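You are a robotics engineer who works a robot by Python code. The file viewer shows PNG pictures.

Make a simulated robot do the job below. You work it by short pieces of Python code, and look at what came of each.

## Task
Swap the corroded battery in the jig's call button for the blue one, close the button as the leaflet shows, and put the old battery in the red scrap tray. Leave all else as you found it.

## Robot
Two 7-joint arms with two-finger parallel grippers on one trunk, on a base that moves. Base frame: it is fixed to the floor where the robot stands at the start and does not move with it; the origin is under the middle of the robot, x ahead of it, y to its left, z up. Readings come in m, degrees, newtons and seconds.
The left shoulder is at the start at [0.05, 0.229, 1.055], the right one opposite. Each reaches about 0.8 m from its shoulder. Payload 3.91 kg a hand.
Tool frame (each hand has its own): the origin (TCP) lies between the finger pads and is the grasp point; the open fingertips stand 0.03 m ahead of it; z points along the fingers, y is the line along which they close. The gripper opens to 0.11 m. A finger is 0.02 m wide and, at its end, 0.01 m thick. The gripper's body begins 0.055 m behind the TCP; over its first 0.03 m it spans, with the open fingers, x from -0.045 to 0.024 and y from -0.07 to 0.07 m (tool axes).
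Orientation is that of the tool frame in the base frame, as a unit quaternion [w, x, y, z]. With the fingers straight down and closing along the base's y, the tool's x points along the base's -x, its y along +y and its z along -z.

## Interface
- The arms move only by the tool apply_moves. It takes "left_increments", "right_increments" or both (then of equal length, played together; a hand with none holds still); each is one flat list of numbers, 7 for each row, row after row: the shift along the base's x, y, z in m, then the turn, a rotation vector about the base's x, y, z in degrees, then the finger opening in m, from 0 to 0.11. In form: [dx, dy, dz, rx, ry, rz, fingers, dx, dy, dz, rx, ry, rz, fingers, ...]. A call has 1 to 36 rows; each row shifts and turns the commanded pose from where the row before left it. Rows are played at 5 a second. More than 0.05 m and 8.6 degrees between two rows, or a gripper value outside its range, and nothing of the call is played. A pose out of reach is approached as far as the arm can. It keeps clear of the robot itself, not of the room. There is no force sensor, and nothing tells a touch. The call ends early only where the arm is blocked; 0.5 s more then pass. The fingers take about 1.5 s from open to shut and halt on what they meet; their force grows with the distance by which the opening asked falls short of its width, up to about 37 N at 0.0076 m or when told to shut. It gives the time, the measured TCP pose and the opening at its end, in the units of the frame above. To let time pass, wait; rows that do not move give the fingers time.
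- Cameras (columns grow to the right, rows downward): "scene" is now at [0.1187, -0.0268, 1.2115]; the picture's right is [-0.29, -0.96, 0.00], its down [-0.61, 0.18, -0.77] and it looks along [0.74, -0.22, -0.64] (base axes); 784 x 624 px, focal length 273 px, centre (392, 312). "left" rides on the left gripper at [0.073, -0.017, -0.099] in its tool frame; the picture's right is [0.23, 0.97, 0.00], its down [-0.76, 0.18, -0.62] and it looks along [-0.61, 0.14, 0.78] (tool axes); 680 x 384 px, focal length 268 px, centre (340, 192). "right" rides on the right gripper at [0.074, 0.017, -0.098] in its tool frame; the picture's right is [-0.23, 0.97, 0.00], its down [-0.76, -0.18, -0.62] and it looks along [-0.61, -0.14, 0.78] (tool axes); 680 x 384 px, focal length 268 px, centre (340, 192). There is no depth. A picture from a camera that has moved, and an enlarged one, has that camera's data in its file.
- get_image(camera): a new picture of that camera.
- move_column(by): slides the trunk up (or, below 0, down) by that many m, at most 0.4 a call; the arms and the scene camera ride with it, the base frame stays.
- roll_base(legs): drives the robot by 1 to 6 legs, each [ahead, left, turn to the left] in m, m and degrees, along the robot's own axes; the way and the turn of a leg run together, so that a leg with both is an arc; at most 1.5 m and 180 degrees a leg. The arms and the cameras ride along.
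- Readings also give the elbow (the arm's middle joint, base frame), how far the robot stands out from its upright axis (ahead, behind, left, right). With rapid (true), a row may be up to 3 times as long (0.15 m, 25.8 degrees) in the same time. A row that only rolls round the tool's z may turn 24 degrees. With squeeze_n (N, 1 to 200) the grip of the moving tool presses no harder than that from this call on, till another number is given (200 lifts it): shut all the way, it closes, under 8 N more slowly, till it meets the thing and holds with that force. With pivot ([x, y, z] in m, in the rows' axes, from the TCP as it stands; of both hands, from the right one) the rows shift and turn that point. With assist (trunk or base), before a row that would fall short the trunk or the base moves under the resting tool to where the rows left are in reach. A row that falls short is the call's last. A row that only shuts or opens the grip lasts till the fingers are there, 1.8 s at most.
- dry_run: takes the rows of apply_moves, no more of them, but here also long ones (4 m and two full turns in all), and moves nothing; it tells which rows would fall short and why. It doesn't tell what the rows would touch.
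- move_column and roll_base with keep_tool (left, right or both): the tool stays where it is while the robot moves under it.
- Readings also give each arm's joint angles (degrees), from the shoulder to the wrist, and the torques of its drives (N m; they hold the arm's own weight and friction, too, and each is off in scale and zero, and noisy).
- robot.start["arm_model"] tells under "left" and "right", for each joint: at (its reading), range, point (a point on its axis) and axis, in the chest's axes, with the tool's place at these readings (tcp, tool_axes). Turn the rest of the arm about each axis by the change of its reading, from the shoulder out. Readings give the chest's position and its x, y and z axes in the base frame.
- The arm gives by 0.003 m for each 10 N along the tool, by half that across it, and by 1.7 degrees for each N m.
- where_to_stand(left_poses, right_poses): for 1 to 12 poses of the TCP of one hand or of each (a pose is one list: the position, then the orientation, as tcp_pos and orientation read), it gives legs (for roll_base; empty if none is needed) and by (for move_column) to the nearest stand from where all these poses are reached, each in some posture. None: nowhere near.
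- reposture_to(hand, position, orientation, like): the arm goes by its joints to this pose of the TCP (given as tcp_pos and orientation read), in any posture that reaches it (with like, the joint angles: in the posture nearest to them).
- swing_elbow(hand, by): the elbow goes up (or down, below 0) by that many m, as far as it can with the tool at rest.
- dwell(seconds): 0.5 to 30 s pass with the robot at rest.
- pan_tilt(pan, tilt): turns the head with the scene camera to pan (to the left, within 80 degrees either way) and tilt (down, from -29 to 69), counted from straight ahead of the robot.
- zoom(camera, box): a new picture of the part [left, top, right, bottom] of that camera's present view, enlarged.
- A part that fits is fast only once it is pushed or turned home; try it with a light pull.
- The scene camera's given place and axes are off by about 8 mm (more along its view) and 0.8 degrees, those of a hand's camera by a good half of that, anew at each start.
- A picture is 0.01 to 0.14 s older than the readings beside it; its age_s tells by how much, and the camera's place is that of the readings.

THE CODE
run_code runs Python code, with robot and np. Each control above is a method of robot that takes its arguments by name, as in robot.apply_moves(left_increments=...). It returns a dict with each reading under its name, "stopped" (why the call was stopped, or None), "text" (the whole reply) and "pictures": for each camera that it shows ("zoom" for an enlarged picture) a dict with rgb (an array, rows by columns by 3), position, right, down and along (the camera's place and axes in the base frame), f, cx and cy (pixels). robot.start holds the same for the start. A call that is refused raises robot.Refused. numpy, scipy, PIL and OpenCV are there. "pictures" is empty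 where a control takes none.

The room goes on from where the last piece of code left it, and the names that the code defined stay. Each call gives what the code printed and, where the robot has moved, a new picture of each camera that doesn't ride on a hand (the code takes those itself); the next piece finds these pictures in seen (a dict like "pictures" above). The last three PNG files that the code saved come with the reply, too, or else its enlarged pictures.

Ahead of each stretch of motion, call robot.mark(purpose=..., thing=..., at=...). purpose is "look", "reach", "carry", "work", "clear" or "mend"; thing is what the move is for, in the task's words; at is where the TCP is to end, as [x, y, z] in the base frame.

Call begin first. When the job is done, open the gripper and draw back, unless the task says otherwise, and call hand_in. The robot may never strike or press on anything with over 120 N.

Request:
begin()

```text
The code runs in /workdir/runs/start0.
clock: 0.0
left_tcp_pos: [0.3512, 0.0106, 1.0143]
left_orientation: [0.001, 0.0, 1.0, 0.001]
left_grip_width: 0.11
left_joint angles: [97.8, 15.5, -70.2, 105.3, -76.3, 108.8, -86.5]
left_joint torques: [10.7, 2.3, 6.51, -1.7, 0.09, -0.06, 0.04]
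left_elbow: [0.3513, 0.2922, 1.101]
right_tcp_pos: [0.3361, -0.2968, 0.9103]
right_orientation: [0.0, 0.0, 1.0, 0.0]
right_grip_width: 0.1097
right_joint angles: [47.1, 65.9, -30.9, 129.4, -91.1, 114.6, -125.3]
right_joint torques: [7.54, 4.67, 5.94, 0.58, 0.03, 0.03, 0.09]
right_elbow: [0.1615, -0.5058, 0.9741]
trunk travel left (down, up): [-0.275, 0.228]
robot x, y, heading: [-0.0009, 0.0005, 0.2]
stands out: [0.413, 0.295, 0.353, 0.58]
chest position: [0.0008, -0.0008, 1.0558]
chest axes: [[1.0, 0.0, 0.0], [0.0, 1.0, 0.0], [0.0, 0.0, 1.0]]
head pan, tilt: [-16.7, 39.6]
at 0 s; pictures: scene
```

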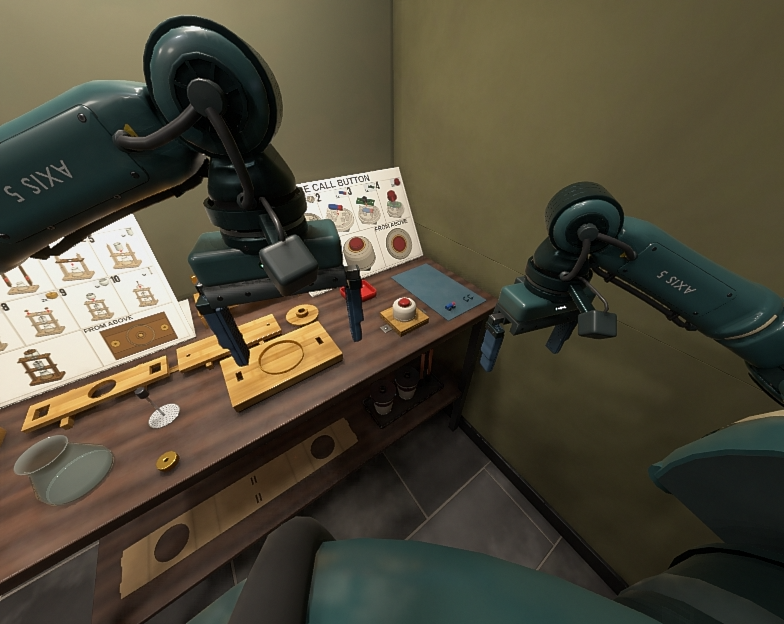

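```python
from PIL import Image
import json
print(robot.start.keys())
def save(p,name):
    Image.fromarray(np.asarray(p['rgb']).astype(np.uint8)).save(name)
z1=robot.zoom(camera='scene',box=[290,160,430,290])
z2=robot.zoom(camera='scene',box=[330,250,500,360])
z3=robot.zoom(camera='scene',box=[365,285,445,345])
print(z1['text'])
print({k:v for k,v in z1['pictures']['zoom'].items() if k!='rgb'}, z1['pictures']['zoom']['rgb'].shape)
print(json.dumps(robot.start['arm_model'],default=lambda o:np.asarray(o).tolist()))
```

```text
dict_keys(['stopped', 'text', 'clock', 'left_tcp_pos', 'left_orientation', 'left_grip_width', 'left_joint angles', 'left_joint torques', 'left_elbow', 'right_tcp_pos', 'right_orientation', 'right_grip_width', 'right_joint angles', 'right_joint torques', 'right_elbow', 'trunk travel left (down, up)', 'robot x, y, heading', 'stands out', 'chest position', 'chest axes', 'head pan, tilt', 'pictures', 'arm_model'])
4.80 times; it has an f, cx and cy of its own
{'position': array([ 0.1187, -0.0268,  1.2115]), 'right': array([-0.2874, -0.9578,  0.    ]), 'down': array([-0.6101,  0.183 , -0.7709]), 'along': array([ 0.7384, -0.2215, -0.6369]), 'f': 1311.4, 'cx': 545.6, 'cy': 729.6, 'age_s': 0.048} (624, 784, 3)
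{"left": {"at": [97.82, 15.47, -70.18, 105.35, -76.29, 108.8, -86.52], "range": [[-66.0, 170.0], [-23.0, 147.0], [-147.0, 147.0], [2.0, 144.0], [-164.0, 164.0], [-115.0, 115.0], [-172.0, 172.0]], "point": [[0.05, 0.1646, 0.0], [0.05, 0.229, 0.0], [0.1388, 0.2538, 0.0122], [0.35, 0.2935, 0.0481], [0.364, 0.2032, 0.0835], [0.3523, 0.0104, 0.1492], [0.3523, 0.0104, 0.0942]], "axis": [[0.0, -1.0, 0.0], [-0.1361, 0.0, 0.9907], [-0.9548, -0.2667, -0.1312], [0.2177, -0.3268, -0.9197], [0.0575, 0.9449, -0.3221], [0.9982, -0.0607, 0.0], [0.0, -0.0001, 1.0]], "slides": [false, false, false, false, false, false, false], "tcp": [0.3523, 0.0104, -0.0408], "tool_axes": [[-1.0, 0.0, 0.0], [0.0, 1.0, 0.0001], [0.0, 0.0001, -1.0]]}, "right": {"at": [47.11, 65.87, -30.85, 129.43, -91.13, 114.62, -125.35], "range": [[-66.0, 170.0], [-23.0, 147.0], [-147.0, 147.0], [2.0, 144.0], [-164.0, 164.0], [-115.0, 115.0], [-172.0, 172.0]], "point": [[0.05, -0.1646, 0.0], [0.05, -0.229, 0.0], [0.0779, -0.3139, -0.0259], [0.1614, -0.5077, -0.08], [0.2283, -0.448, -0.0404], [0.3356, -0.2967, 0.0446], [0.3356, -0.2967, -0.0104]], "axis": [[0.0, -1.0, 0.0], [-0.6806, 0.0, -0.7327], [0.2995, -0.9126, -0.2782], [-0.225, -0.351, 0.9089], [0.5258, 0.7416, 0.4165], [-0.8157, 0.5785, -0.0002], [0.0001, -0.0001, -1.0]], "slides": [false, false, false, false, false, false, false], "tcp": [0.3356, -0.2967, -0.1454], "tool_axes": [[-1.0, -0.0001, -0.0001], [-0.0001, 1.0, -0.0001], [0.0001, -0.0001, -1.0]]}}
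at 0 s; pictures: 002_zoom.png, 003_zoom.png, 004_zoom.png
```

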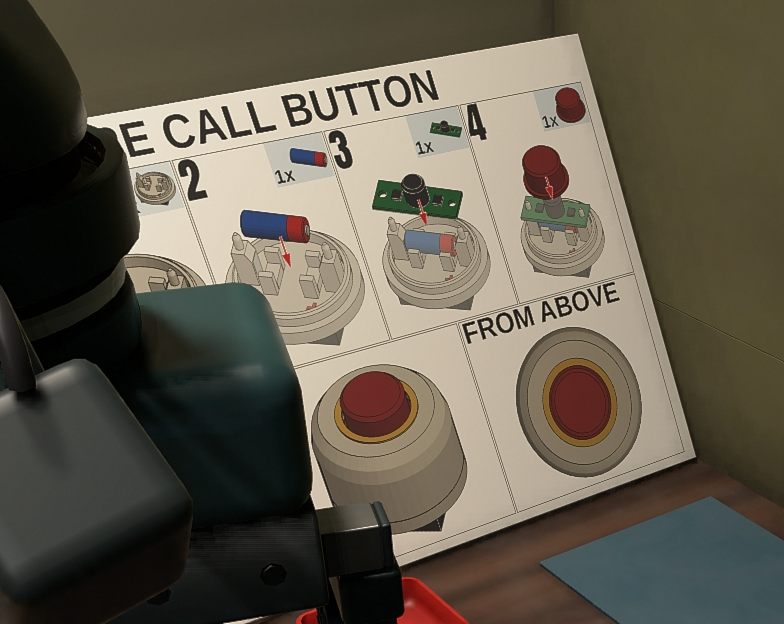

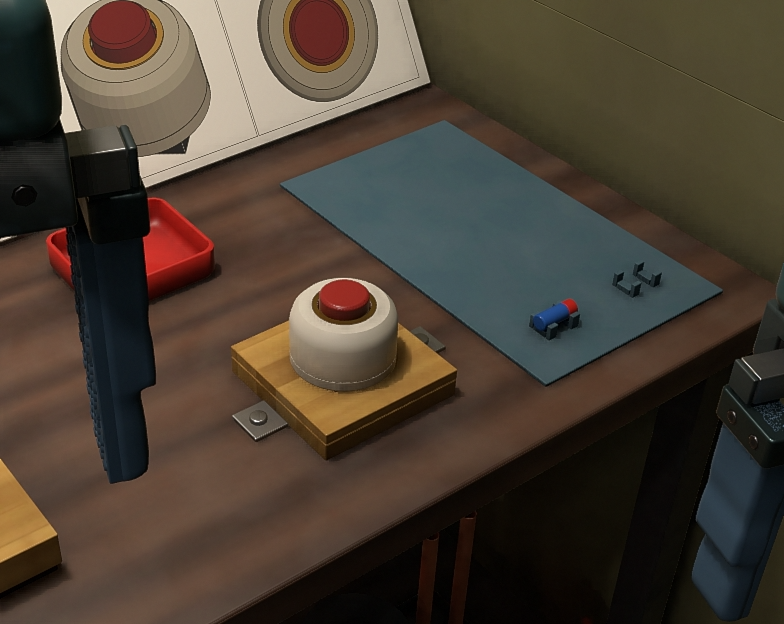

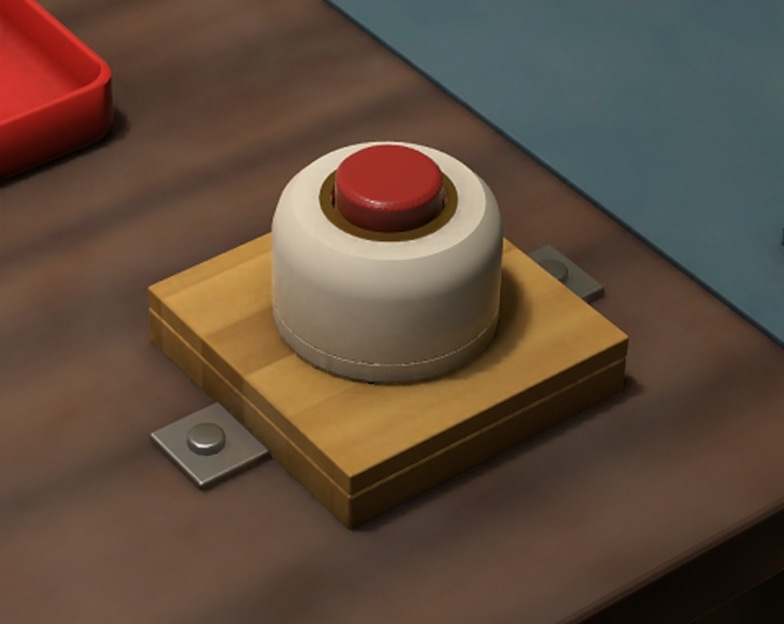

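```python
L=robot.get_image(camera='left')['pictures']['left']; save(L,'L.png')
R=robot.get_image(camera='right')['pictures']['right']; save(R,'R.png')
for p in (L,R): print({k:v for k,v in p.items() if k!='rgb'})
S0=robot.start['pictures']['scene']
```

```text
{'position': array([ 0.2789, -0.0072,  1.1129]), 'right': array([-2.278e-01,  9.737e-01, -2.000e-04]), 'down': array([0.7602, 0.1779, 0.6248]), 'along': array([ 0.6084,  0.1422, -0.7807]), 'f': 267.6, 'cx': 340.0, 'cy': 192.0, 'age_s': 0.016}
{'position': array([ 0.2604, -0.2782,  1.0069]), 'right': array([2.266e-01, 9.740e-01, 5.000e-04]), 'down': array([ 0.7619, -0.1776,  0.6228]), 'along': array([ 0.6067, -0.1407, -0.7824]), 'f': 267.6, 'cx': 340.0, 'cy': 192.0, 'age_s': 0.042}
at 0 s; pictures: L.png, R.png
```

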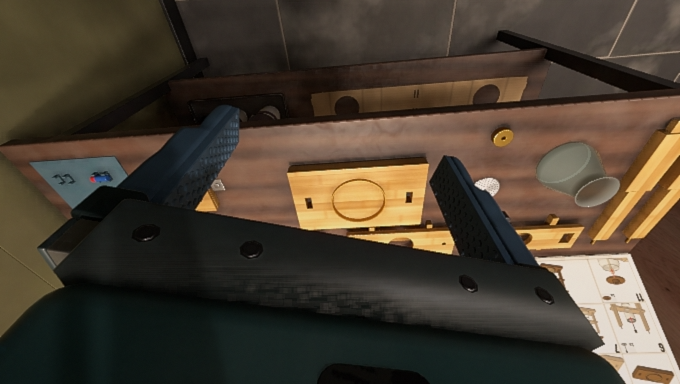

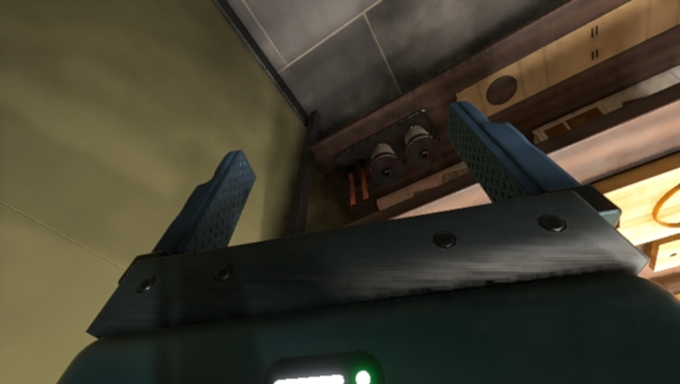

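```python
def ray(p,u,v):
    d=np.array(p['along'])+np.array(p['right'])*(u-p['cx'])/p['f']+np.array(p['down'])*(v-p['cy'])/p['f']
    return np.array(p['position']),d/np.linalg.norm(d)
def tri(*obs):
    A=np.zeros((3,3));b=np.zeros(3);rs=[]
    for p,u,v in obs:
        o,d=ray(p,u,v);M=np.eye(3)-np.outer(d,d);A+=M;b+=M@o;rs.append((o,M))
    x=np.linalg.solve(A,b)
    return x.round(4),[round(float(np.linalg.norm(M@(x-o))),4) for o,M in rs]
def onz(p,u,v,z):
    o,d=ray(p,u,v);return (o+d*(z-o[2])/d[2]).round(4)
def proj(p,X):
    d=np.array(X)-np.array(p['position']);zz=d@np.array(p['along'])
    return np.array([p['cx']+p['f']*(d@np.array(p['right']))/zz,p['cy']+p['f']*(d@np.array(p['down']))/zz])
def zoom(cam,box,name=None):
    p=robot.zoom(camera=cam,box=list(box))['pictures']['zoom']
    if name: save(p,name)
    return p
Z2=z2['pictures']['zoom'];Z3=z3['pictures']['zoom'];Z1=z1['pictures']['zoom']
print('batt',tri((L,100,177),(Z2,553,317)))
print('brass',tri((L,502,136),(S0,166,460)))
print('boardcorner',tri((L,427,158),(S0,232,405)),tri((L,288,166),(S0,343,352)))
print('tab',tri((L,219,185),(Z3,207,437)))
a=zoom('left',[0,120,240,260],'a.png')
b=zoom('scene',[420,280,490,330],'b.png')
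c=zoom('scene',[295,175,405,240],'c.png')
```

```text
batt (array([ 0.6271, -0.3419,  0.7497]), [0.0043, 0.0043])
brass (array([0.4022, 0.2679, 0.7499]), [0.0013, 0.0013])
boardcorner (array([0.4431, 0.1579, 0.7924]), [0.0024, 0.0024]) (array([ 0.4794, -0.034 ,  0.8236]), [0.0048, 0.0048])
tab (array([ 0.6176, -0.1579,  0.7277]), [0.0047, 0.0047])
at 0 s; pictures: a.png, b.png, c.png
```

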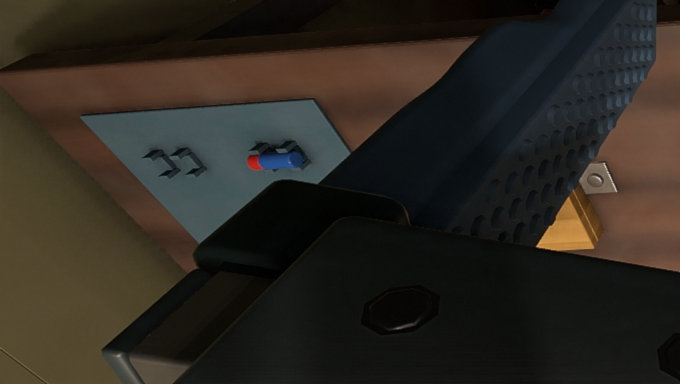

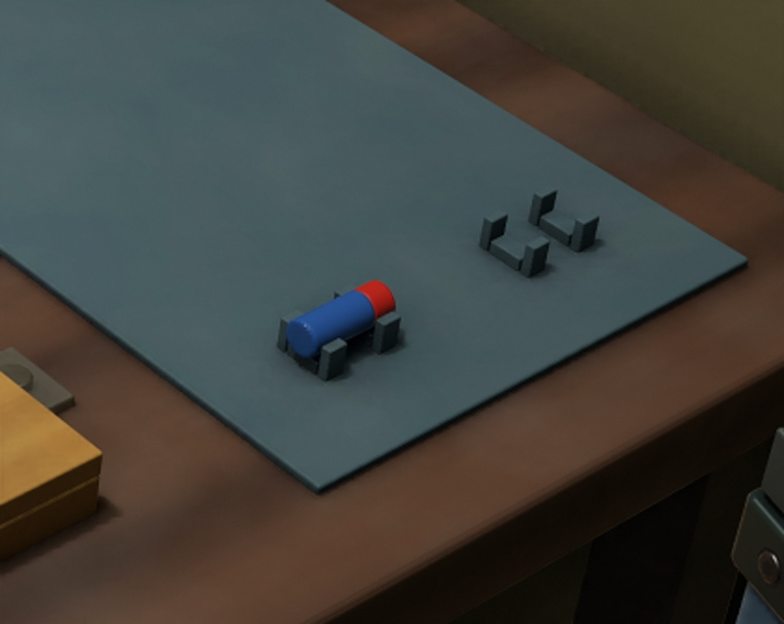

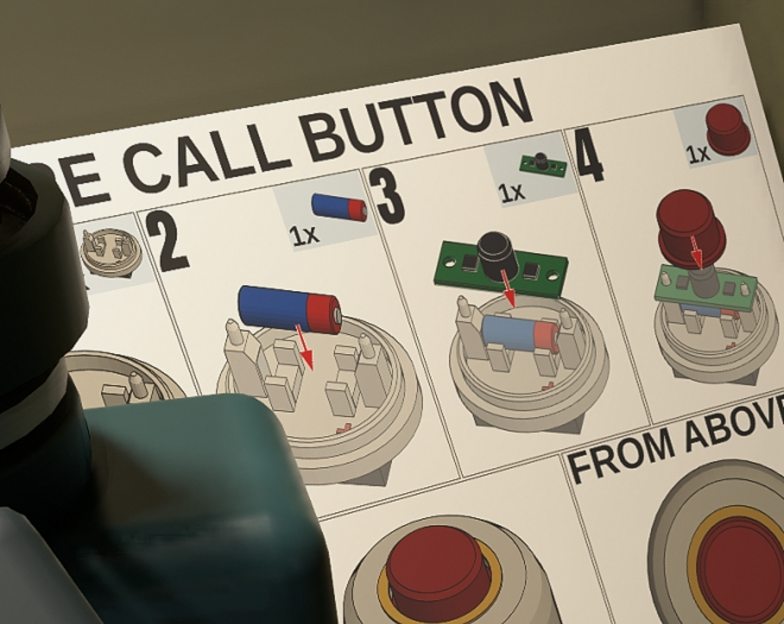

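```python
zt=0.74
for n,(u,v) in dict(edgeR=(497,304),edgeM=(330,396),edgeL=(50,558),backR=(424,257)).items(): print(n,onz(S0,u,v,zt))
for n,(u,v) in dict(mat1=(547,383),mat2=(722,291),mat3=(446,121),mat4=(280,185),tabL=(258,418),tabR=(423,338),jigF=(328,459),jigR=(456,388),jigL=(233,370),tray=(140,255),cr=(636,284)).items(): print(n,onz(Z2,u,v,zt))
print('wallfloor',onz(S0,463,420,0),onz(S0,622,583,0))
print('leaflet',onz(Z1,696,460,zt),onz(Z1,400,566,zt))
for n,(u,v) in dict(c=(0,143),m=(300,118),r=(672,92)).items(): print(n,onz(L,u,v,zt))
print(robot.start['text'])
```

```text
edgeR [ 0.6144 -0.4834  0.74  ]
edgeM [0.4511 0.0013 0.74  ]
edgeL [0.3131 0.3778 0.74  ]
backR [ 0.9287 -0.3895  0.74  ]
mat1 [ 0.5899 -0.3226  0.74  ]
mat2 [ 0.6374 -0.4643  0.74  ]
mat3 [ 0.8821 -0.3808  0.74  ]
mat4 [ 0.8327 -0.2367  0.74  ]
tabL [ 0.6089 -0.1579  0.74  ]
tabR [ 0.6476 -0.2701  0.74  ]
jigF [ 0.5676 -0.1847  0.74  ]
jigR [ 0.6007 -0.2715  0.74  ]
jigL [ 0.6519 -0.1551  0.74  ]
tray [ 0.7786 -0.1269  0.74  ]
cr [ 0.6591 -0.4169  0.74  ]
wallfloor [ 0.6623 -0.539   0.    ] [ 0.0247 -0.7583  0.    ]
leaflet [ 0.9376 -0.3904  0.74  ] [ 0.8568 -0.1471  0.74  ]
c [ 0.595  -0.4771  0.74  ]
m [ 0.4479 -0.0277  0.74  ]
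r [0.2942 0.4647 0.74  ]
clock: 0.0
left_tcp_pos: [0.3512, 0.0106, 1.0143]
left_orientation: [0.001, 0.0, 1.0, 0.001]
left_grip_width: 0.11
left_joint angles: [97.8, 15.5, -70.2, 105.3, -76.3, 108.8, -86.5]
left_joint torques: [10.7, 2.3, 6.51, -1.7, 0.09, -0.06, 0.04]
left_elbow: [0.3513, 0.2922, 1.101]
right_tcp_pos: [0.3361, -0.2968, 0.9103]
right_orientation: [0.0, 0.0, 1.0, 0.0]
right_grip_width: 0.1097
right_joint angles: [47.1, 65.9, -30.9, 129.4, -91.1, 114.6, -125.3]
right_joint torques: [7.54, 4.67, 5.94, 0.58, 0.03, 0.03, 0.09]
right_elbow: [0.1615, -0.5058, 0.9741]
trunk travel left (down, up): [-0.275, 0.228]
robot x, y, heading: [-0.0009, 0.0005, 0.2]
stands out: [0.413, 0.295, 0.353, 0.58]
chest position: [0.0008, -0.0008, 1.0558]
chest axes: [[1.0, 0.0, 0.0], [0.0, 1.0, 0.0], [0.0, 0.0, 1.0]]
head pan, tilt: [-16.7, 39.6]
at 0 s; pictures: none, as the robot has not moved
```

```python
old_btn=zoom('scene',[365,285,445,345]); old_bat=zoom('scene',[420,275,500,335]); old_tray=zoom('scene',[320,260,400,320])
robot.mark(purpose='reach',thing='call button in the jig',at=[0.497,-0.194,0.91])
r=robot.roll_base(legs=[[0.077,-0.037,19.0]])
print(r['text'])
r=robot.pan_tilt(pan=-32,tilt=42)
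print(r['text'])
```

```text
clock: 1.6
left_tcp_pos: [0.4118, 0.0997, 1.0135]
left_orientation: [-0.001, -0.163, 0.987, -0.001]
left_grip_width: 0.11
left_joint angles: [97.8, 15.5, -70.2, 105.3, -76.3, 108.8, -86.5]
left_joint torques: [10.81, 1.46, 6.26, -1.57, 0.07, -0.01, 0.04]
left_elbow: [0.3203, 0.3666, 1.1021]
right_tcp_pos: [0.4943, -0.1943, 0.9103]
right_orientation: [0.0, -0.162, 0.987, 0.0]
right_grip_width: 0.1097
right_joint angles: [47.1, 65.9, -30.9, 129.4, -91.1, 114.6, -125.3]
right_joint torques: [7.08, 5.02, 6.11, 0.75, 0.02, -0.01, 0.05]
right_elbow: [0.3977, -0.451, 0.9767]
trunk travel left (down, up): [-0.275, 0.228]
robot x, y, heading: [0.0801, -0.0204, 18.8]
stands out: [0.413, 0.295, 0.353, 0.58]
chest position: [0.0804, -0.0249, 1.055]
chest axes: [[0.9466, 0.3225, -0.0002], [-0.3225, 0.9466, 0.0], [0.0002, 0.0001, 1.0]]
head pan, tilt: [-16.7, 39.6]
clock: 2.8
left_tcp_pos: [0.4119, 0.0997, 1.0136]
left_orientation: [-0.001, -0.163, 0.987, -0.001]
left_grip_width: 0.11
left_joint angles: [97.8, 15.5, -70.2, 105.3, -76.3, 108.8, -86.5]
left_joint torques: [10.48, 2.24, 6.39, -1.61, 0.04, -0.04, 0.02]
left_elbow: [0.3203, 0.3666, 1.1021]
right_tcp_pos: [0.4946, -0.1943, 0.9104]
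right_orientation: [0.0, -0.162, 0.987, 0.0]
right_grip_width: 0.1097
right_joint angles: [47.1, 65.9, -30.9, 129.4, -91.1, 114.6, -125.3]
right_joint torques: [7.59, 4.54, 5.95, 0.67, 0.05, 0.07, 0.07]
right_elbow: [0.3977, -0.451, 0.9767]
trunk travel left (down, up): [-0.275, 0.228]
robot x, y, heading: [0.0805, -0.0205, 18.8]
stands out: [0.413, 0.295, 0.353, 0.58]
chest position: [0.0806, -0.025, 1.055]
chest axes: [[0.9464, 0.323, 0.0], [-0.323, 0.9464, 0.0], [0.0, 0.0, 1.0]]
head pan, tilt: [-31.9, 42.0]
at 3 s; pictures: scene, 010_zoom.png, 011_zoom.png, 012_zoom.png
```

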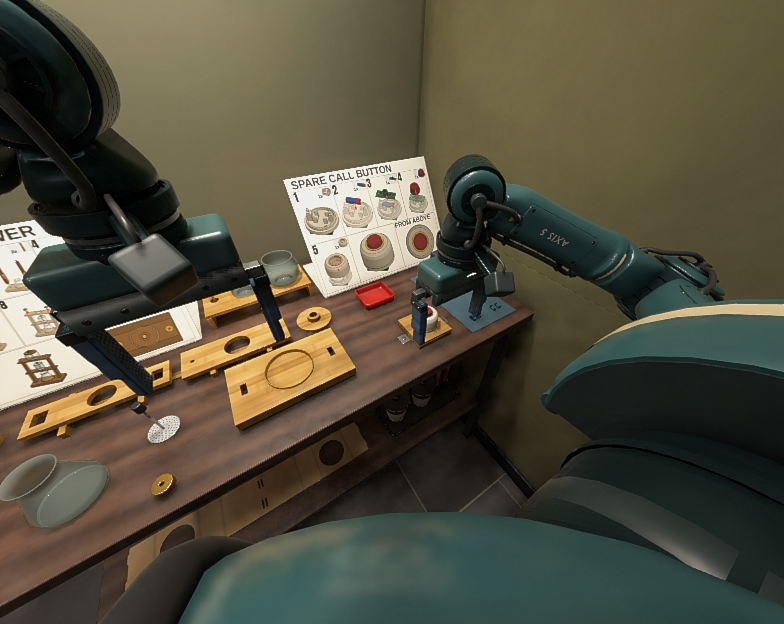

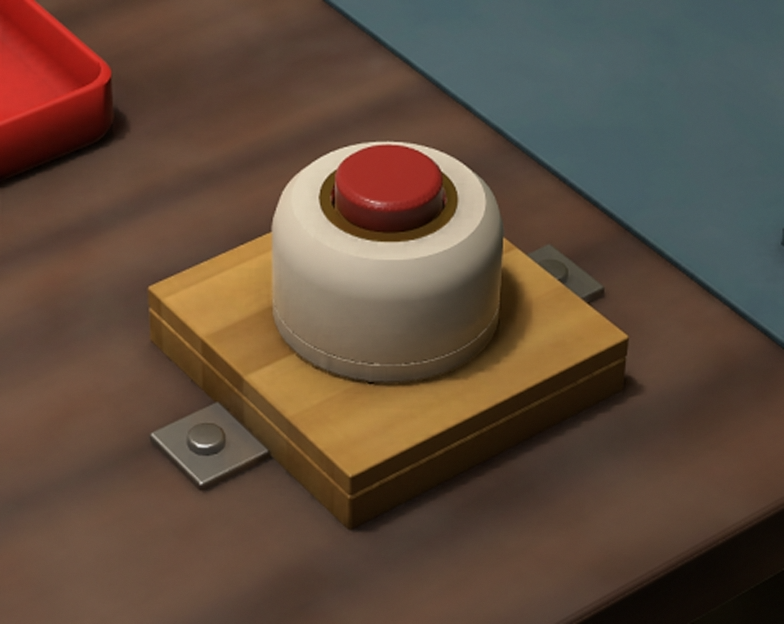

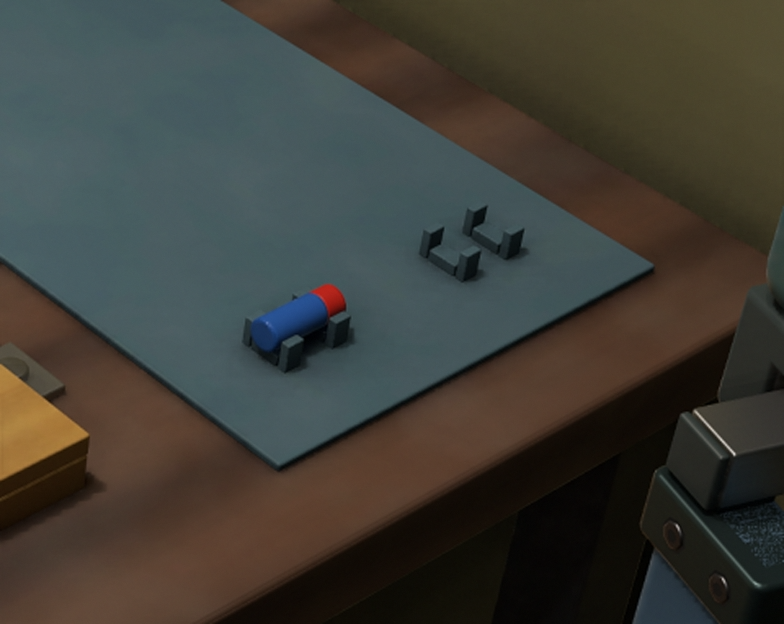

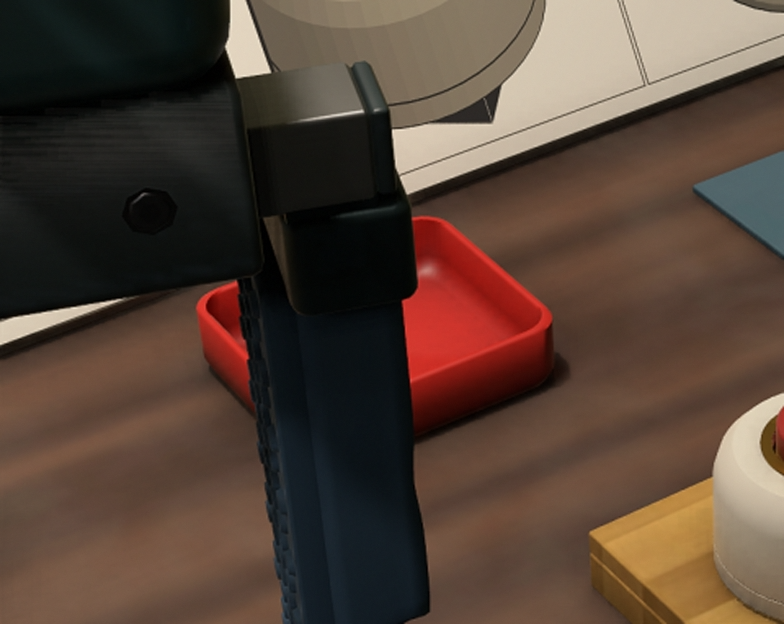

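```python
S1=seen['scene']
a=zoom('scene',[280,150,445,300],'a.png')
b=zoom('scene',[305,230,385,294],'b.png')
c=zoom('scene',[290,180,380,245],'c.png')
```

```text
at 3 s; pictures: a.png, b.png, c.png
```

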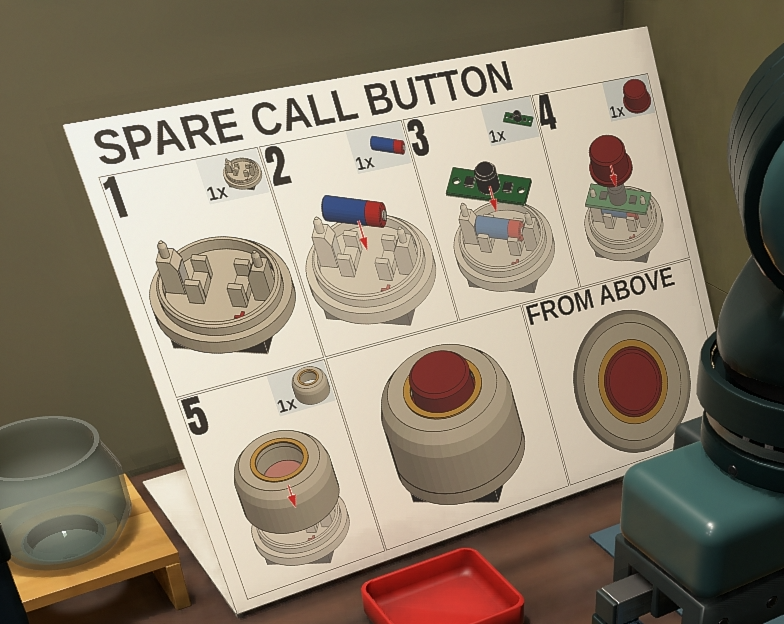

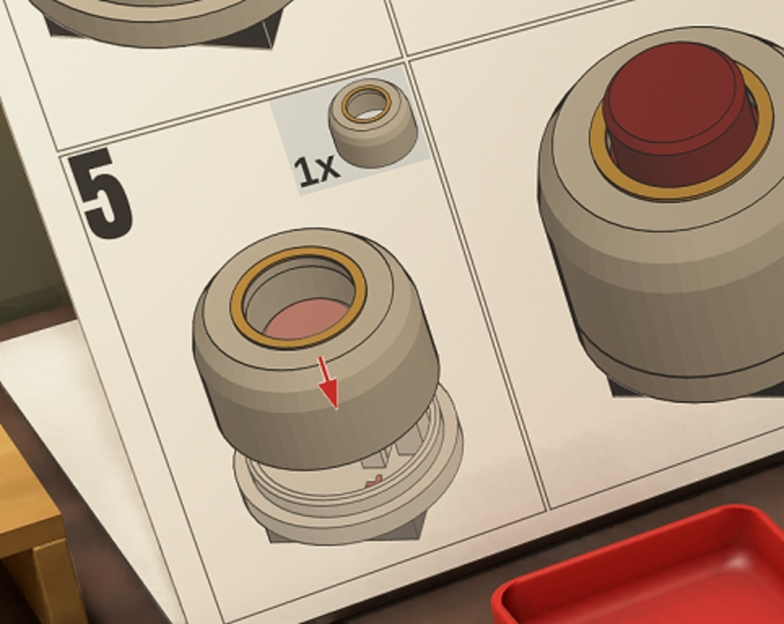

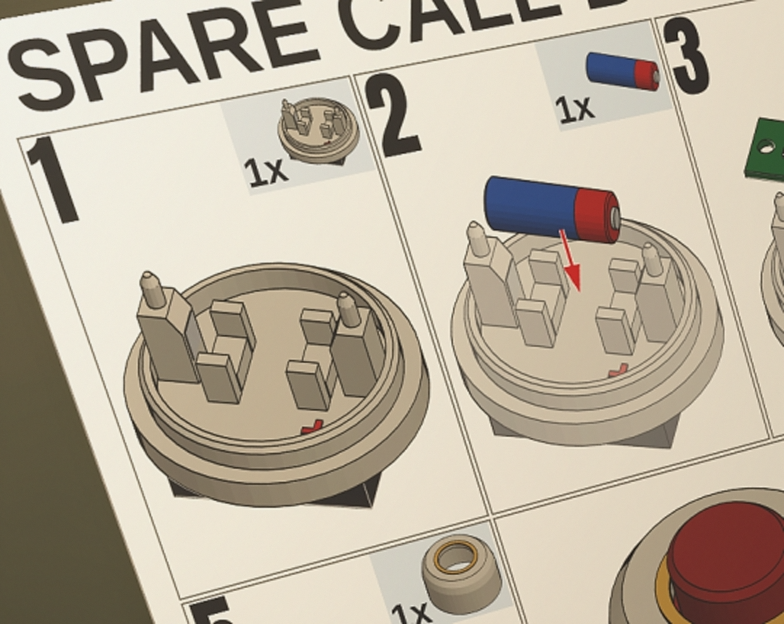

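```python
rr=robot.get_image(camera='right'); R1=rr['pictures']['right']; save(R1,'a.png'); print(rr.keys())
b=zoom('scene',[365,165,445,229],'b.png')
c=zoom('scene',[390,235,520,350],'c.png')
```

```text
dict_keys(['stopped', 'text', 'taken', 'pictures'])
at 3 s; pictures: a.png, b.png, c.png
```

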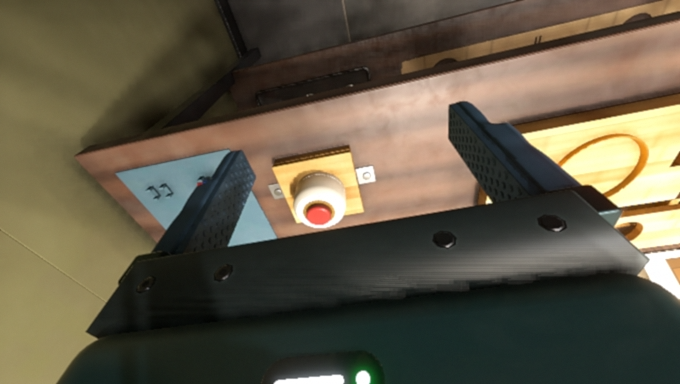

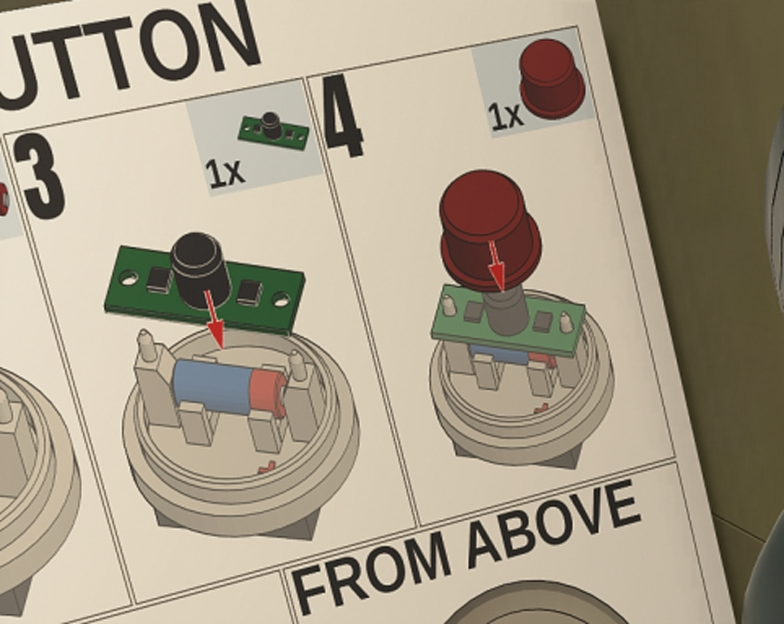

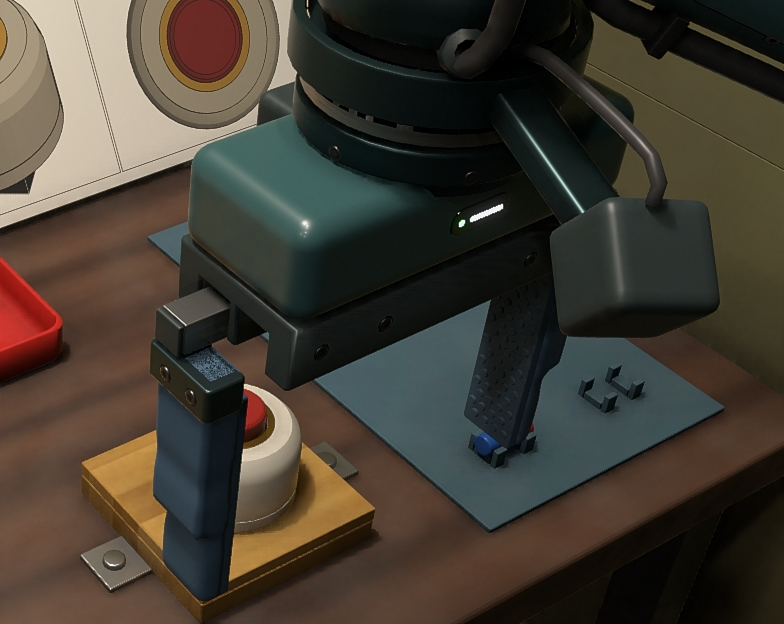

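```python
def state():
    return robot.dry_run.__self__ if False else None
Ra=zoom('right',[255,135,395,235],'a.png')
Rb=zoom('right',[105,135,265,225],'b.png')
Rc=zoom('right',[420,85,540,155],'c.png')
st1=r
print({k:v for k,v in Ra.items() if k!='rgb'})
```

```text
{'position': array([ 0.4172, -0.2031,  1.0083]), 'right': array([-9.740e-02,  9.952e-01, -5.000e-04]), 'down': array([0.7797, 0.0767, 0.6215]), 'along': array([ 0.6186,  0.0602, -0.7835]), 'f': 1027.4, 'cx': 397.6, 'cy': 218.9, 'age_s': 0.03}
at 3 s; pictures: a.png, b.png, c.png
```

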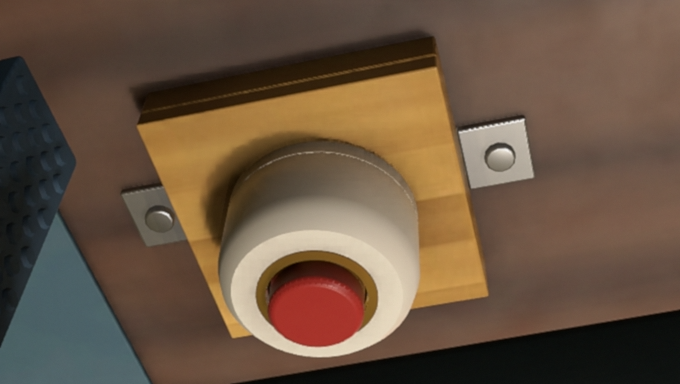

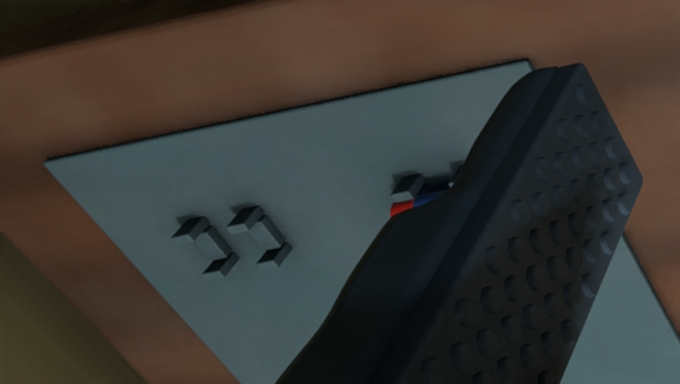

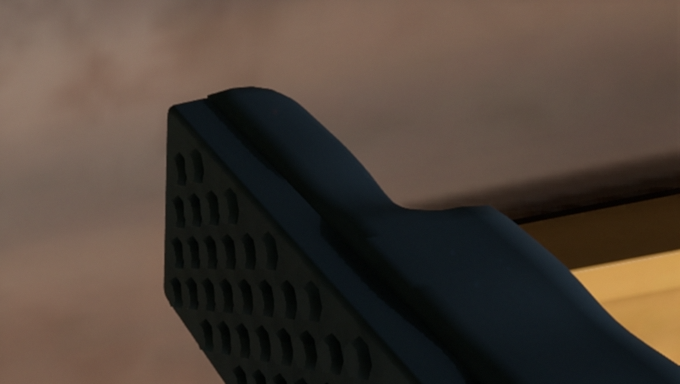

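```python
Sa=zoom('scene',[385,290,465,354],'a.png')
Sb=zoom('scene',[445,275,525,339],'b.png')
Sc=zoom('scene',[340,262,420,326],'c.png')
print({k:v for k,v in Sa.items() if k!='rgb'})
```

```text
{'position': array([ 0.1975, -0.0352,  1.2076]), 'right': array([-0.2263, -0.9741,  0.    ]), 'down': array([-0.6515,  0.1514, -0.7434]), 'along': array([ 0.7241, -0.1682, -0.6689]), 'f': 2663.8, 'cx': 70.2, 'cy': 214.5, 'age_s': 0.035}
at 3 s; pictures: a.png, b.png, c.png
```

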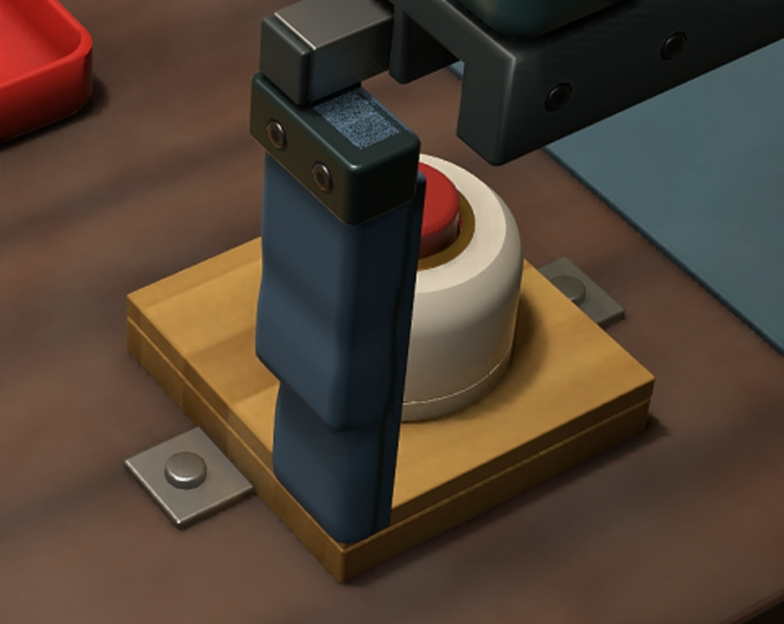

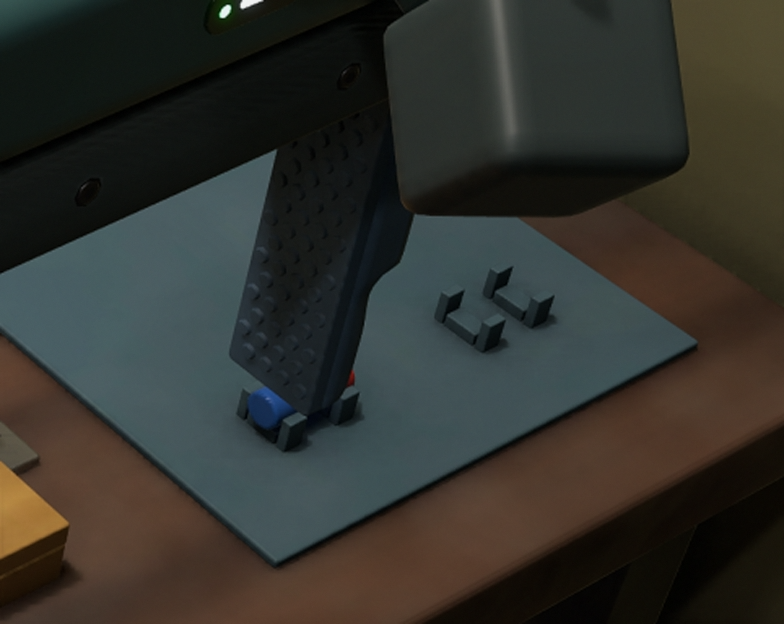

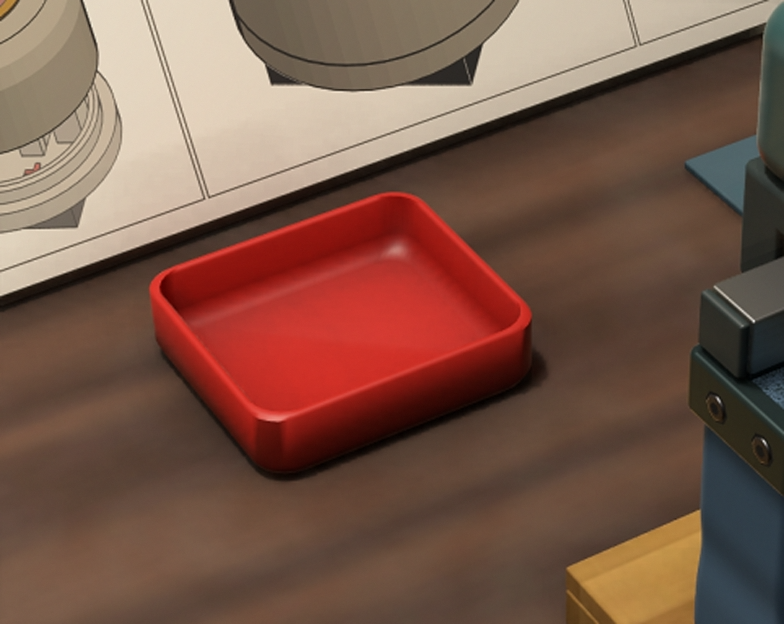

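```python
from scipy.spatial.transform import Rotation as Rot
from scipy.optimize import least_squares
import cv2
def q2R(q): return Rot.from_quat([q[1],q[2],q[3],q[0]]).as_matrix()
def R2q(R):
    q=Rot.from_matrix(R).as_quat(); return [q[3],q[0],q[1],q[2]]
def camR(p):
    M=np.array([p['right'],p['down'],p['along']]).T
    u,s,vt=np.linalg.svd(M); return u@vt
def rv(v): return Rot.from_rotvec(v).as_matrix()
# nominal hand camera mount (tool frame)
Rm0=Rot.from_matrix([q2R(robot.start['right_orientation']).T@camR(R), q2R(st1['right_orientation']).T@camR(Ra)]).mean().as_matrix()
tm0=np.array([0.074,0.017,-0.098])
print(Rm0.T.round(4))
for k in ['right_tcp_pos','right_orientation','right_joint angles']: print(repr(st1[k]))
Rs1=zoom('right',[125,250,245,318]); Rs2=zoom('right',[425,195,575,265])
Ss=zoom('scene',[430,280,500,325])
save(Rs1,'a.png');save(Rs2,'b.png');save(Ss,'c.png')
print(Rs1['position'],Ra['position'],Ss['position'],Sa['position'])
```

```text
[[-0.2262  0.9741 -0.    ]
 [-0.7626 -0.1771 -0.6221]
 [-0.606  -0.1407  0.7829]]
[0.4946, -0.1943, 0.9104]
[0.0, -0.162, 0.987, 0.0]
[47.1, 65.9, -30.9, 129.4, -91.1, 114.6, -125.3]
[ 0.4172 -0.2031  1.0083] [ 0.4172 -0.2031  1.0083] [ 0.1975 -0.0352  1.2076] [ 0.1975 -0.0352  1.2076]
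at 3 s; pictures: a.png, b.png, c.png
```

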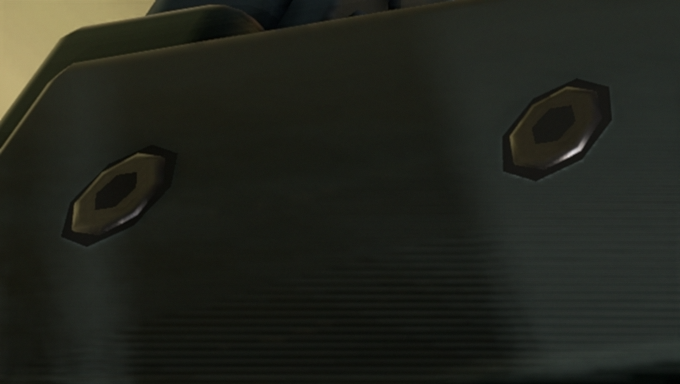

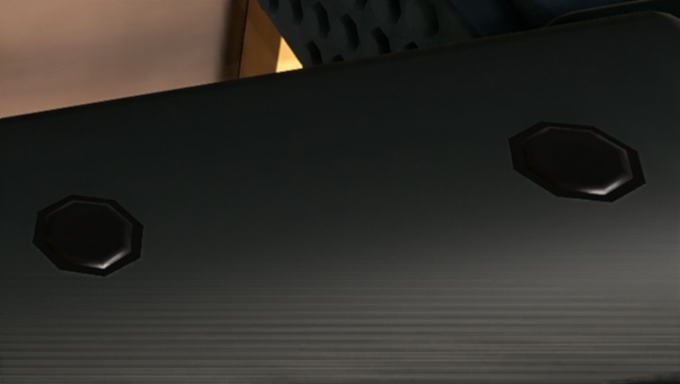

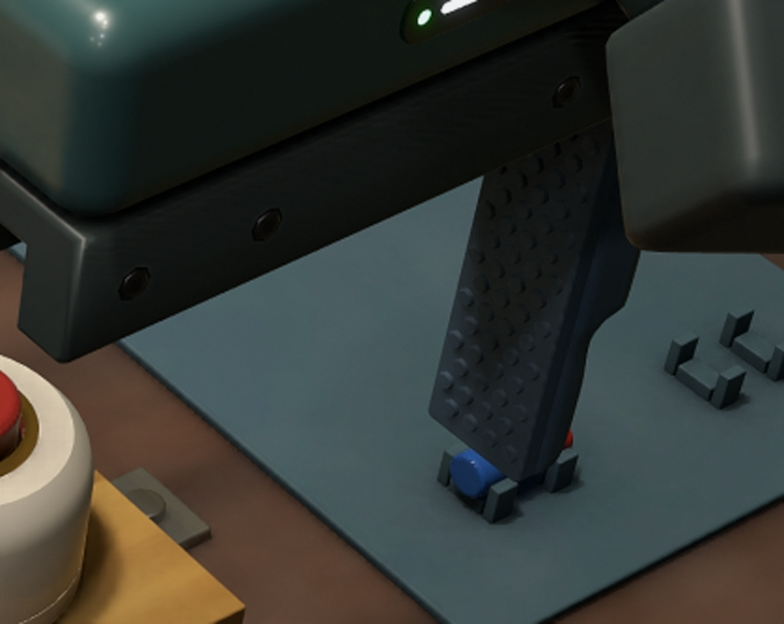

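```python
from scipy.optimize import least_squares
# stations: each has tool pose (reading), hand cam reading, scene cam reading
ST={}
def add_station(name,st,hand=None,scene=None):
    d={'tcp':np.array(st['right_tcp_pos']),'w':st['right_grip_width']}
    d['R']=q2R(st['right_orientation'])
    if hand is not None:
        d['R']=Rot.from_matrix([d['R'],camR(hand)@Rm0.T]).mean().as_matrix()
        t2=np.array(hand['position'])-d['R']@tm0
        d['tcp']=(d['tcp']+t2)/2
    if scene is not None:
        d['sp']=np.array(scene['position']); d['sR']=camR(scene)
    ST[name]=d
add_station('s0',robot.start,R,S0); add_station('s1',st1,Ra,Sa)
OBS=[]  # (station, cam, point, nx, ny, sigma)
def ob(stn,cam,p,pts,sig=1.5):
    for n,(u,v) in pts.items():
        OBS.append((stn,cam,n,(u-p['cx'])/p['f'],(v-p['cy'])/p['f'],max(sig/p['f'],3e-4)))
ob('s1','h',Ra,dict(jFL=(437,67),jFR=(138,124),jBL=(488,295),jBR=(232,338),sL=(500,157),sR=(159,219),tLf=(525,117),tLb=(534,177),tRf=(122,192),tRb=(146,246)))
ob('s0','s',Z3,dict(jFL=(351,478),jFR=(628,338),jBL=(149,288),sL=(206,436),sR=(551,269),tLf=(202,485),tLb=(151,436),tRf=(604,288),tRb=(549,245)))
ob('s1','s',Sa,dict(jFR=(654,378),jBL=(128,295),sL=(186,467),tLf=(179,524),tLb=(125,463),tRf=(624,313),tRb=(566,257)))
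ob('s1','h',Rb,dict(mFL=(528,60),mFR=(44,161)));ob('s1','s',Sb,dict(mFL=(276,563),mFR=(697,344)));ob('s0','s',old_bat,dict(mFL=(280,466),mFR=(654,266)))
ob('s1','h',Rb,{'T_Rn':(584,62),'T_Rf':(644,180)},3);ob('s1','h',Rc,{'T_Ln':(168,105),'T_Lf':(163,293)},3)
ob('s1','s',Sb,{'T_Rn':(308,417),'T_Rf':(228,355)},3)
ob('s1','h',Rs1,{'T_s4':(119.5,196),'T_s3':(557,130)},3);ob('s1','h',Rs2,{'T_s2':(88,235.5),'T_s1':(577,162)},3)
ob('s1','s',Ss,{'T_s1':(134,283),'T_s2':(266,224),'T_s3':(567,92)},2)
P0={}
def toolpt(n,g,w):
    xs,zs,y1,y2,hw,zt_,dy=g
    if n[2]=='s': return np.array([xs,{'1':y1,'2':y2,'3':-y2,'4':-y1}[n[3]],zs])
    return np.array([hw if n[3]=='n' else -hw,(w/2+dy)*(1 if n[2]=='L' else -1),zt_])
g0=np.array([0.024,-0.065,0.055,0.035,0.01,0.03,0.0]); gs=np.array([0.002,0.01,0.02,0.02,0.0007,0.0005,0.0005])
CAL={}
def BA(verbose=True,extra=None):
    names=sorted({o[2] for o in OBS if not o[2].startswith('T_')}); sts=list(ST)
    def unpack(x):
        c=dict(h=x[:6],s=x[6:12],g=x[12:19]); i=19
        c['st']={s:x[i+12*k:i+12*k+12] for k,s in enumerate(sts)}; i+=12*len(sts)
        c['P']={n:x[i+3*k:i+3*k+3] for k,n in enumerate(names)}
        return c
    def poses(c,s):
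        d=ST[s];e=c['st'][s]
        Rt=rv(e[3:6])@d['R'];t=d['tcp']+e[:3]
        out={'t':(Rt,t),'h':(Rt@Rm0@rv(c['h'][3:]),t+Rt@(tm0+c['h'][:3]))}
        if 'sp' in d: out['s']=(rv(e[9:12])@d['sR']@rv(c['s'][3:]),d['sp']+e[6:9]+d['sR']@c['s'][:3])
        return out
    def res(x,det=False):
        c=unpack(x);ps={s:poses(c,s) for s in sts};r=[]
        for s,cam,n,nx,ny,sg in OBS:
            if n.startswith('T_'):
                Rt,t=ps[s]['t'];X=t+Rt@toolpt(n,c['g'],ST[s]['w'])
            else: X=c['P'][n]
            Rc_,tc=ps[s][cam];d=Rc_.T@(X-tc)
            r+= [(d[0]/d[2]-nx)/sg,(d[1]/d[2]-ny)/sg]
        if det: return np.array(r).reshape(-1,2)
        r+=list(c['h'][:3]/0.004)+list(c['h'][3:]/np.radians(0.45))+list(c['s'][:3]/np.array([0.006,0.006,0.01]))+list(c['s'][3:]/np.radians(0.7))+list((c['g']-g0)/gs)
        for s in sts:
            e=c['st'][s];r+=list(e[:3]/0.0006)+list(e[3:6]/np.radians(0.1))+list(e[6:9]/0.0008)+list(e[9:12]/np.radians(0.1))
        P=c['P']
        for grp in [('jFL','jFR','jBL','jBR'),('sL','sR'),('tLf','tLb','tRf','tRb'),('mFL','mFR')]:
            r+=[(P[a][2]-P[grp[0]][2])/0.0002 for a in grp[1:]]
        if extra: r+=list(extra(c))
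        return np.array(r)
    x0=np.concatenate([np.zeros(12),g0,np.zeros(12*len(sts))]+[P0.get(n,np.array([0.62,-0.25,0.75])) for n in names])
    sol=least_squares(res,x0,x_scale=1e-3,loss='soft_l1',f_scale=2.0)
    c=unpack(sol.x);CAL.update(c);CAL['poses']={s:poses(c,s) for s in sts};P0.update(c['P'])
    cov=np.linalg.pinv(sol.jac.T@sol.jac);sd=unpack(np.sqrt(np.diag(cov)))
    if verbose:
        np.set_printoptions(precision=4,suppress=True,linewidth=160)
        print('cost',sol.cost)
        print('hand',c['h'][:3]*1e3,np.degrees(c['h'][3:]),'sd',sd['h'][:3]*1e3,np.degrees(sd['h'][3:]))
        print('scene',c['s'][:3]*1e3,np.degrees(c['s'][3:]),'sd',sd['s'][:3]*1e3)
        print('g',c['g'])
        for n in names: print(n,c['P'][n],sd['P'][n]*1e3)
        for o,e in zip(OBS,res(sol.x,True)):
            if np.abs(e).max()>2: print('out',o[:3],e)
BA()
```

```text
cost 8.117918077773645
hand [-5.0354 -3.6057 -2.083 ] [-0.0555  0.1805  0.1506] sd [0.9215 0.3401 1.2249] [0.3063 0.1477 0.0948]
scene [-4.5558  2.5889  6.5296] [0.2374 0.0587 0.68  ] sd [2.3406 2.3317 4.5783]
g [ 0.0229 -0.0629  0.0457  0.0251  0.0096  0.03    0.0003]
jBL [ 0.652  -0.1509  0.7593] [2.6653 1.012  2.507 ]
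jBR [ 0.6802 -0.2355  0.7593] [3.0785 1.1871 2.5096]
jFL [ 0.5675 -0.1783  0.7593] [1.7337 0.8505 2.5016]
jFR [ 0.595  -0.2625  0.7593] [2.0113 1.2273 2.5044]
mFL [ 0.585  -0.3131  0.7439] [2.1512 1.7745 2.8728]
mFR [ 0.6309 -0.4535  0.7439] [2.6736 3.4121 2.8766]
sL [ 0.6056 -0.153   0.7465] [2.2334 0.9712 2.7376]
sR [ 0.6409 -0.2607  0.7465] [2.6635 1.3146 2.7422]
tLb [ 0.6137 -0.1404  0.7432] [2.2515 1.0378 2.6753]
tLf [ 0.592  -0.1476  0.7432] [2.0065 0.9813 2.6728]
tRb [ 0.6551 -0.2662  0.7432] [2.7341 1.3585 2.6791]
tRf [ 0.6327 -0.2729  0.7432] [2.4697 1.387  2.6781]
at 3 s; pictures: none, as the robot has not moved
```

```python
def fix(p,stn,cam):
    Rc_,tc=CAL['poses'][stn][cam];q=dict(p);q.update(position=tc,right=Rc_[:,0],down=Rc_[:,1],along=Rc_[:,2]);return q
def circ(c,r,z,n=90):
    t=np.linspace(0,2*np.pi,n);return np.c_[c[0]+r*np.cos(t),c[1]+r*np.sin(t),np.full(n,z)]
def overlay(p,lines,name,col=(0,255,0)):
    im=np.ascontiguousarray(p['rgb'].astype(np.uint8)).copy()
    for ln in lines:
        pts=np.array([proj(p,X) for X in np.atleast_2d(ln)])
        if len(pts)==1: cv2.circle(im,tuple((pts[0]*16).astype(int)),40,col,1,cv2.LINE_AA,4)
        else: cv2.polylines(im,[((pts-0.5)*16).astype(np.int32)],False,col,1,cv2.LINE_AA,4)
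    Image.fromarray(im).save(name)
def fitcirc(obs,x0):
    def f(x):
        r=[]
        for p,pts in obs:
            for u,v in pts:
                o,d=ray(p,u,v);X=o+d*(x[2]-o[2])/d[2];r.append(np.hypot(X[0]-x[0],X[1]-x[1])-x[3])
        return np.array(r)*1e3
    s=least_squares(f,x0);return s.x,np.abs(s.fun).max()
fRa=fix(Ra,'s1','h');fZ3=fix(Z3,'s0','s');fSa=fix(Sa,'s1','s')
ring=fitcirc([(fRa,[(256,296),(378,298),(316,250),(274,264),(360,265)]),(fZ3,[(319,199),(458,201),(388,241),(340,229),(437,230)])],[0.62,-0.2,0.8,0.015]);print('ring',ring)
capt=fitcirc([(fRa,[(268,311),(364,311),(316,346),(316,277)]),(fZ3,[(335,176),(442,177),(388,145),(388,208)])],[0.62,-0.2,0.8,0.012]);print('cap',capt)
seam=fitcirc([(fRa,[(322,152),(260,166),(390,174),(412,200),(236,188)]),(fZ3,[(385,365),(300,340),(470,342),(276,310),(497,310)])],[0.62,-0.2,0.77,0.03]);print('seam',seam)
ls=[circ(x[0][:2],x[0][3],x[0][2]) for x in (ring,capt,seam)]
overlay(fRa,ls,'a.png');overlay(fZ3,ls,'b.png')
```

```text
ring (array([ 0.6239, -0.2068,  0.7962,  0.0173]), np.float64(0.4444600959725084))
cap (array([ 0.6228, -0.2066,  0.8039,  0.0132]), np.float64(0.3658165319869767))
seam (array([ 0.6238, -0.2068,  0.7668,  0.0296]), np.float64(0.31079639489510824))
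at 3 s; pictures: a.png, b.png
```

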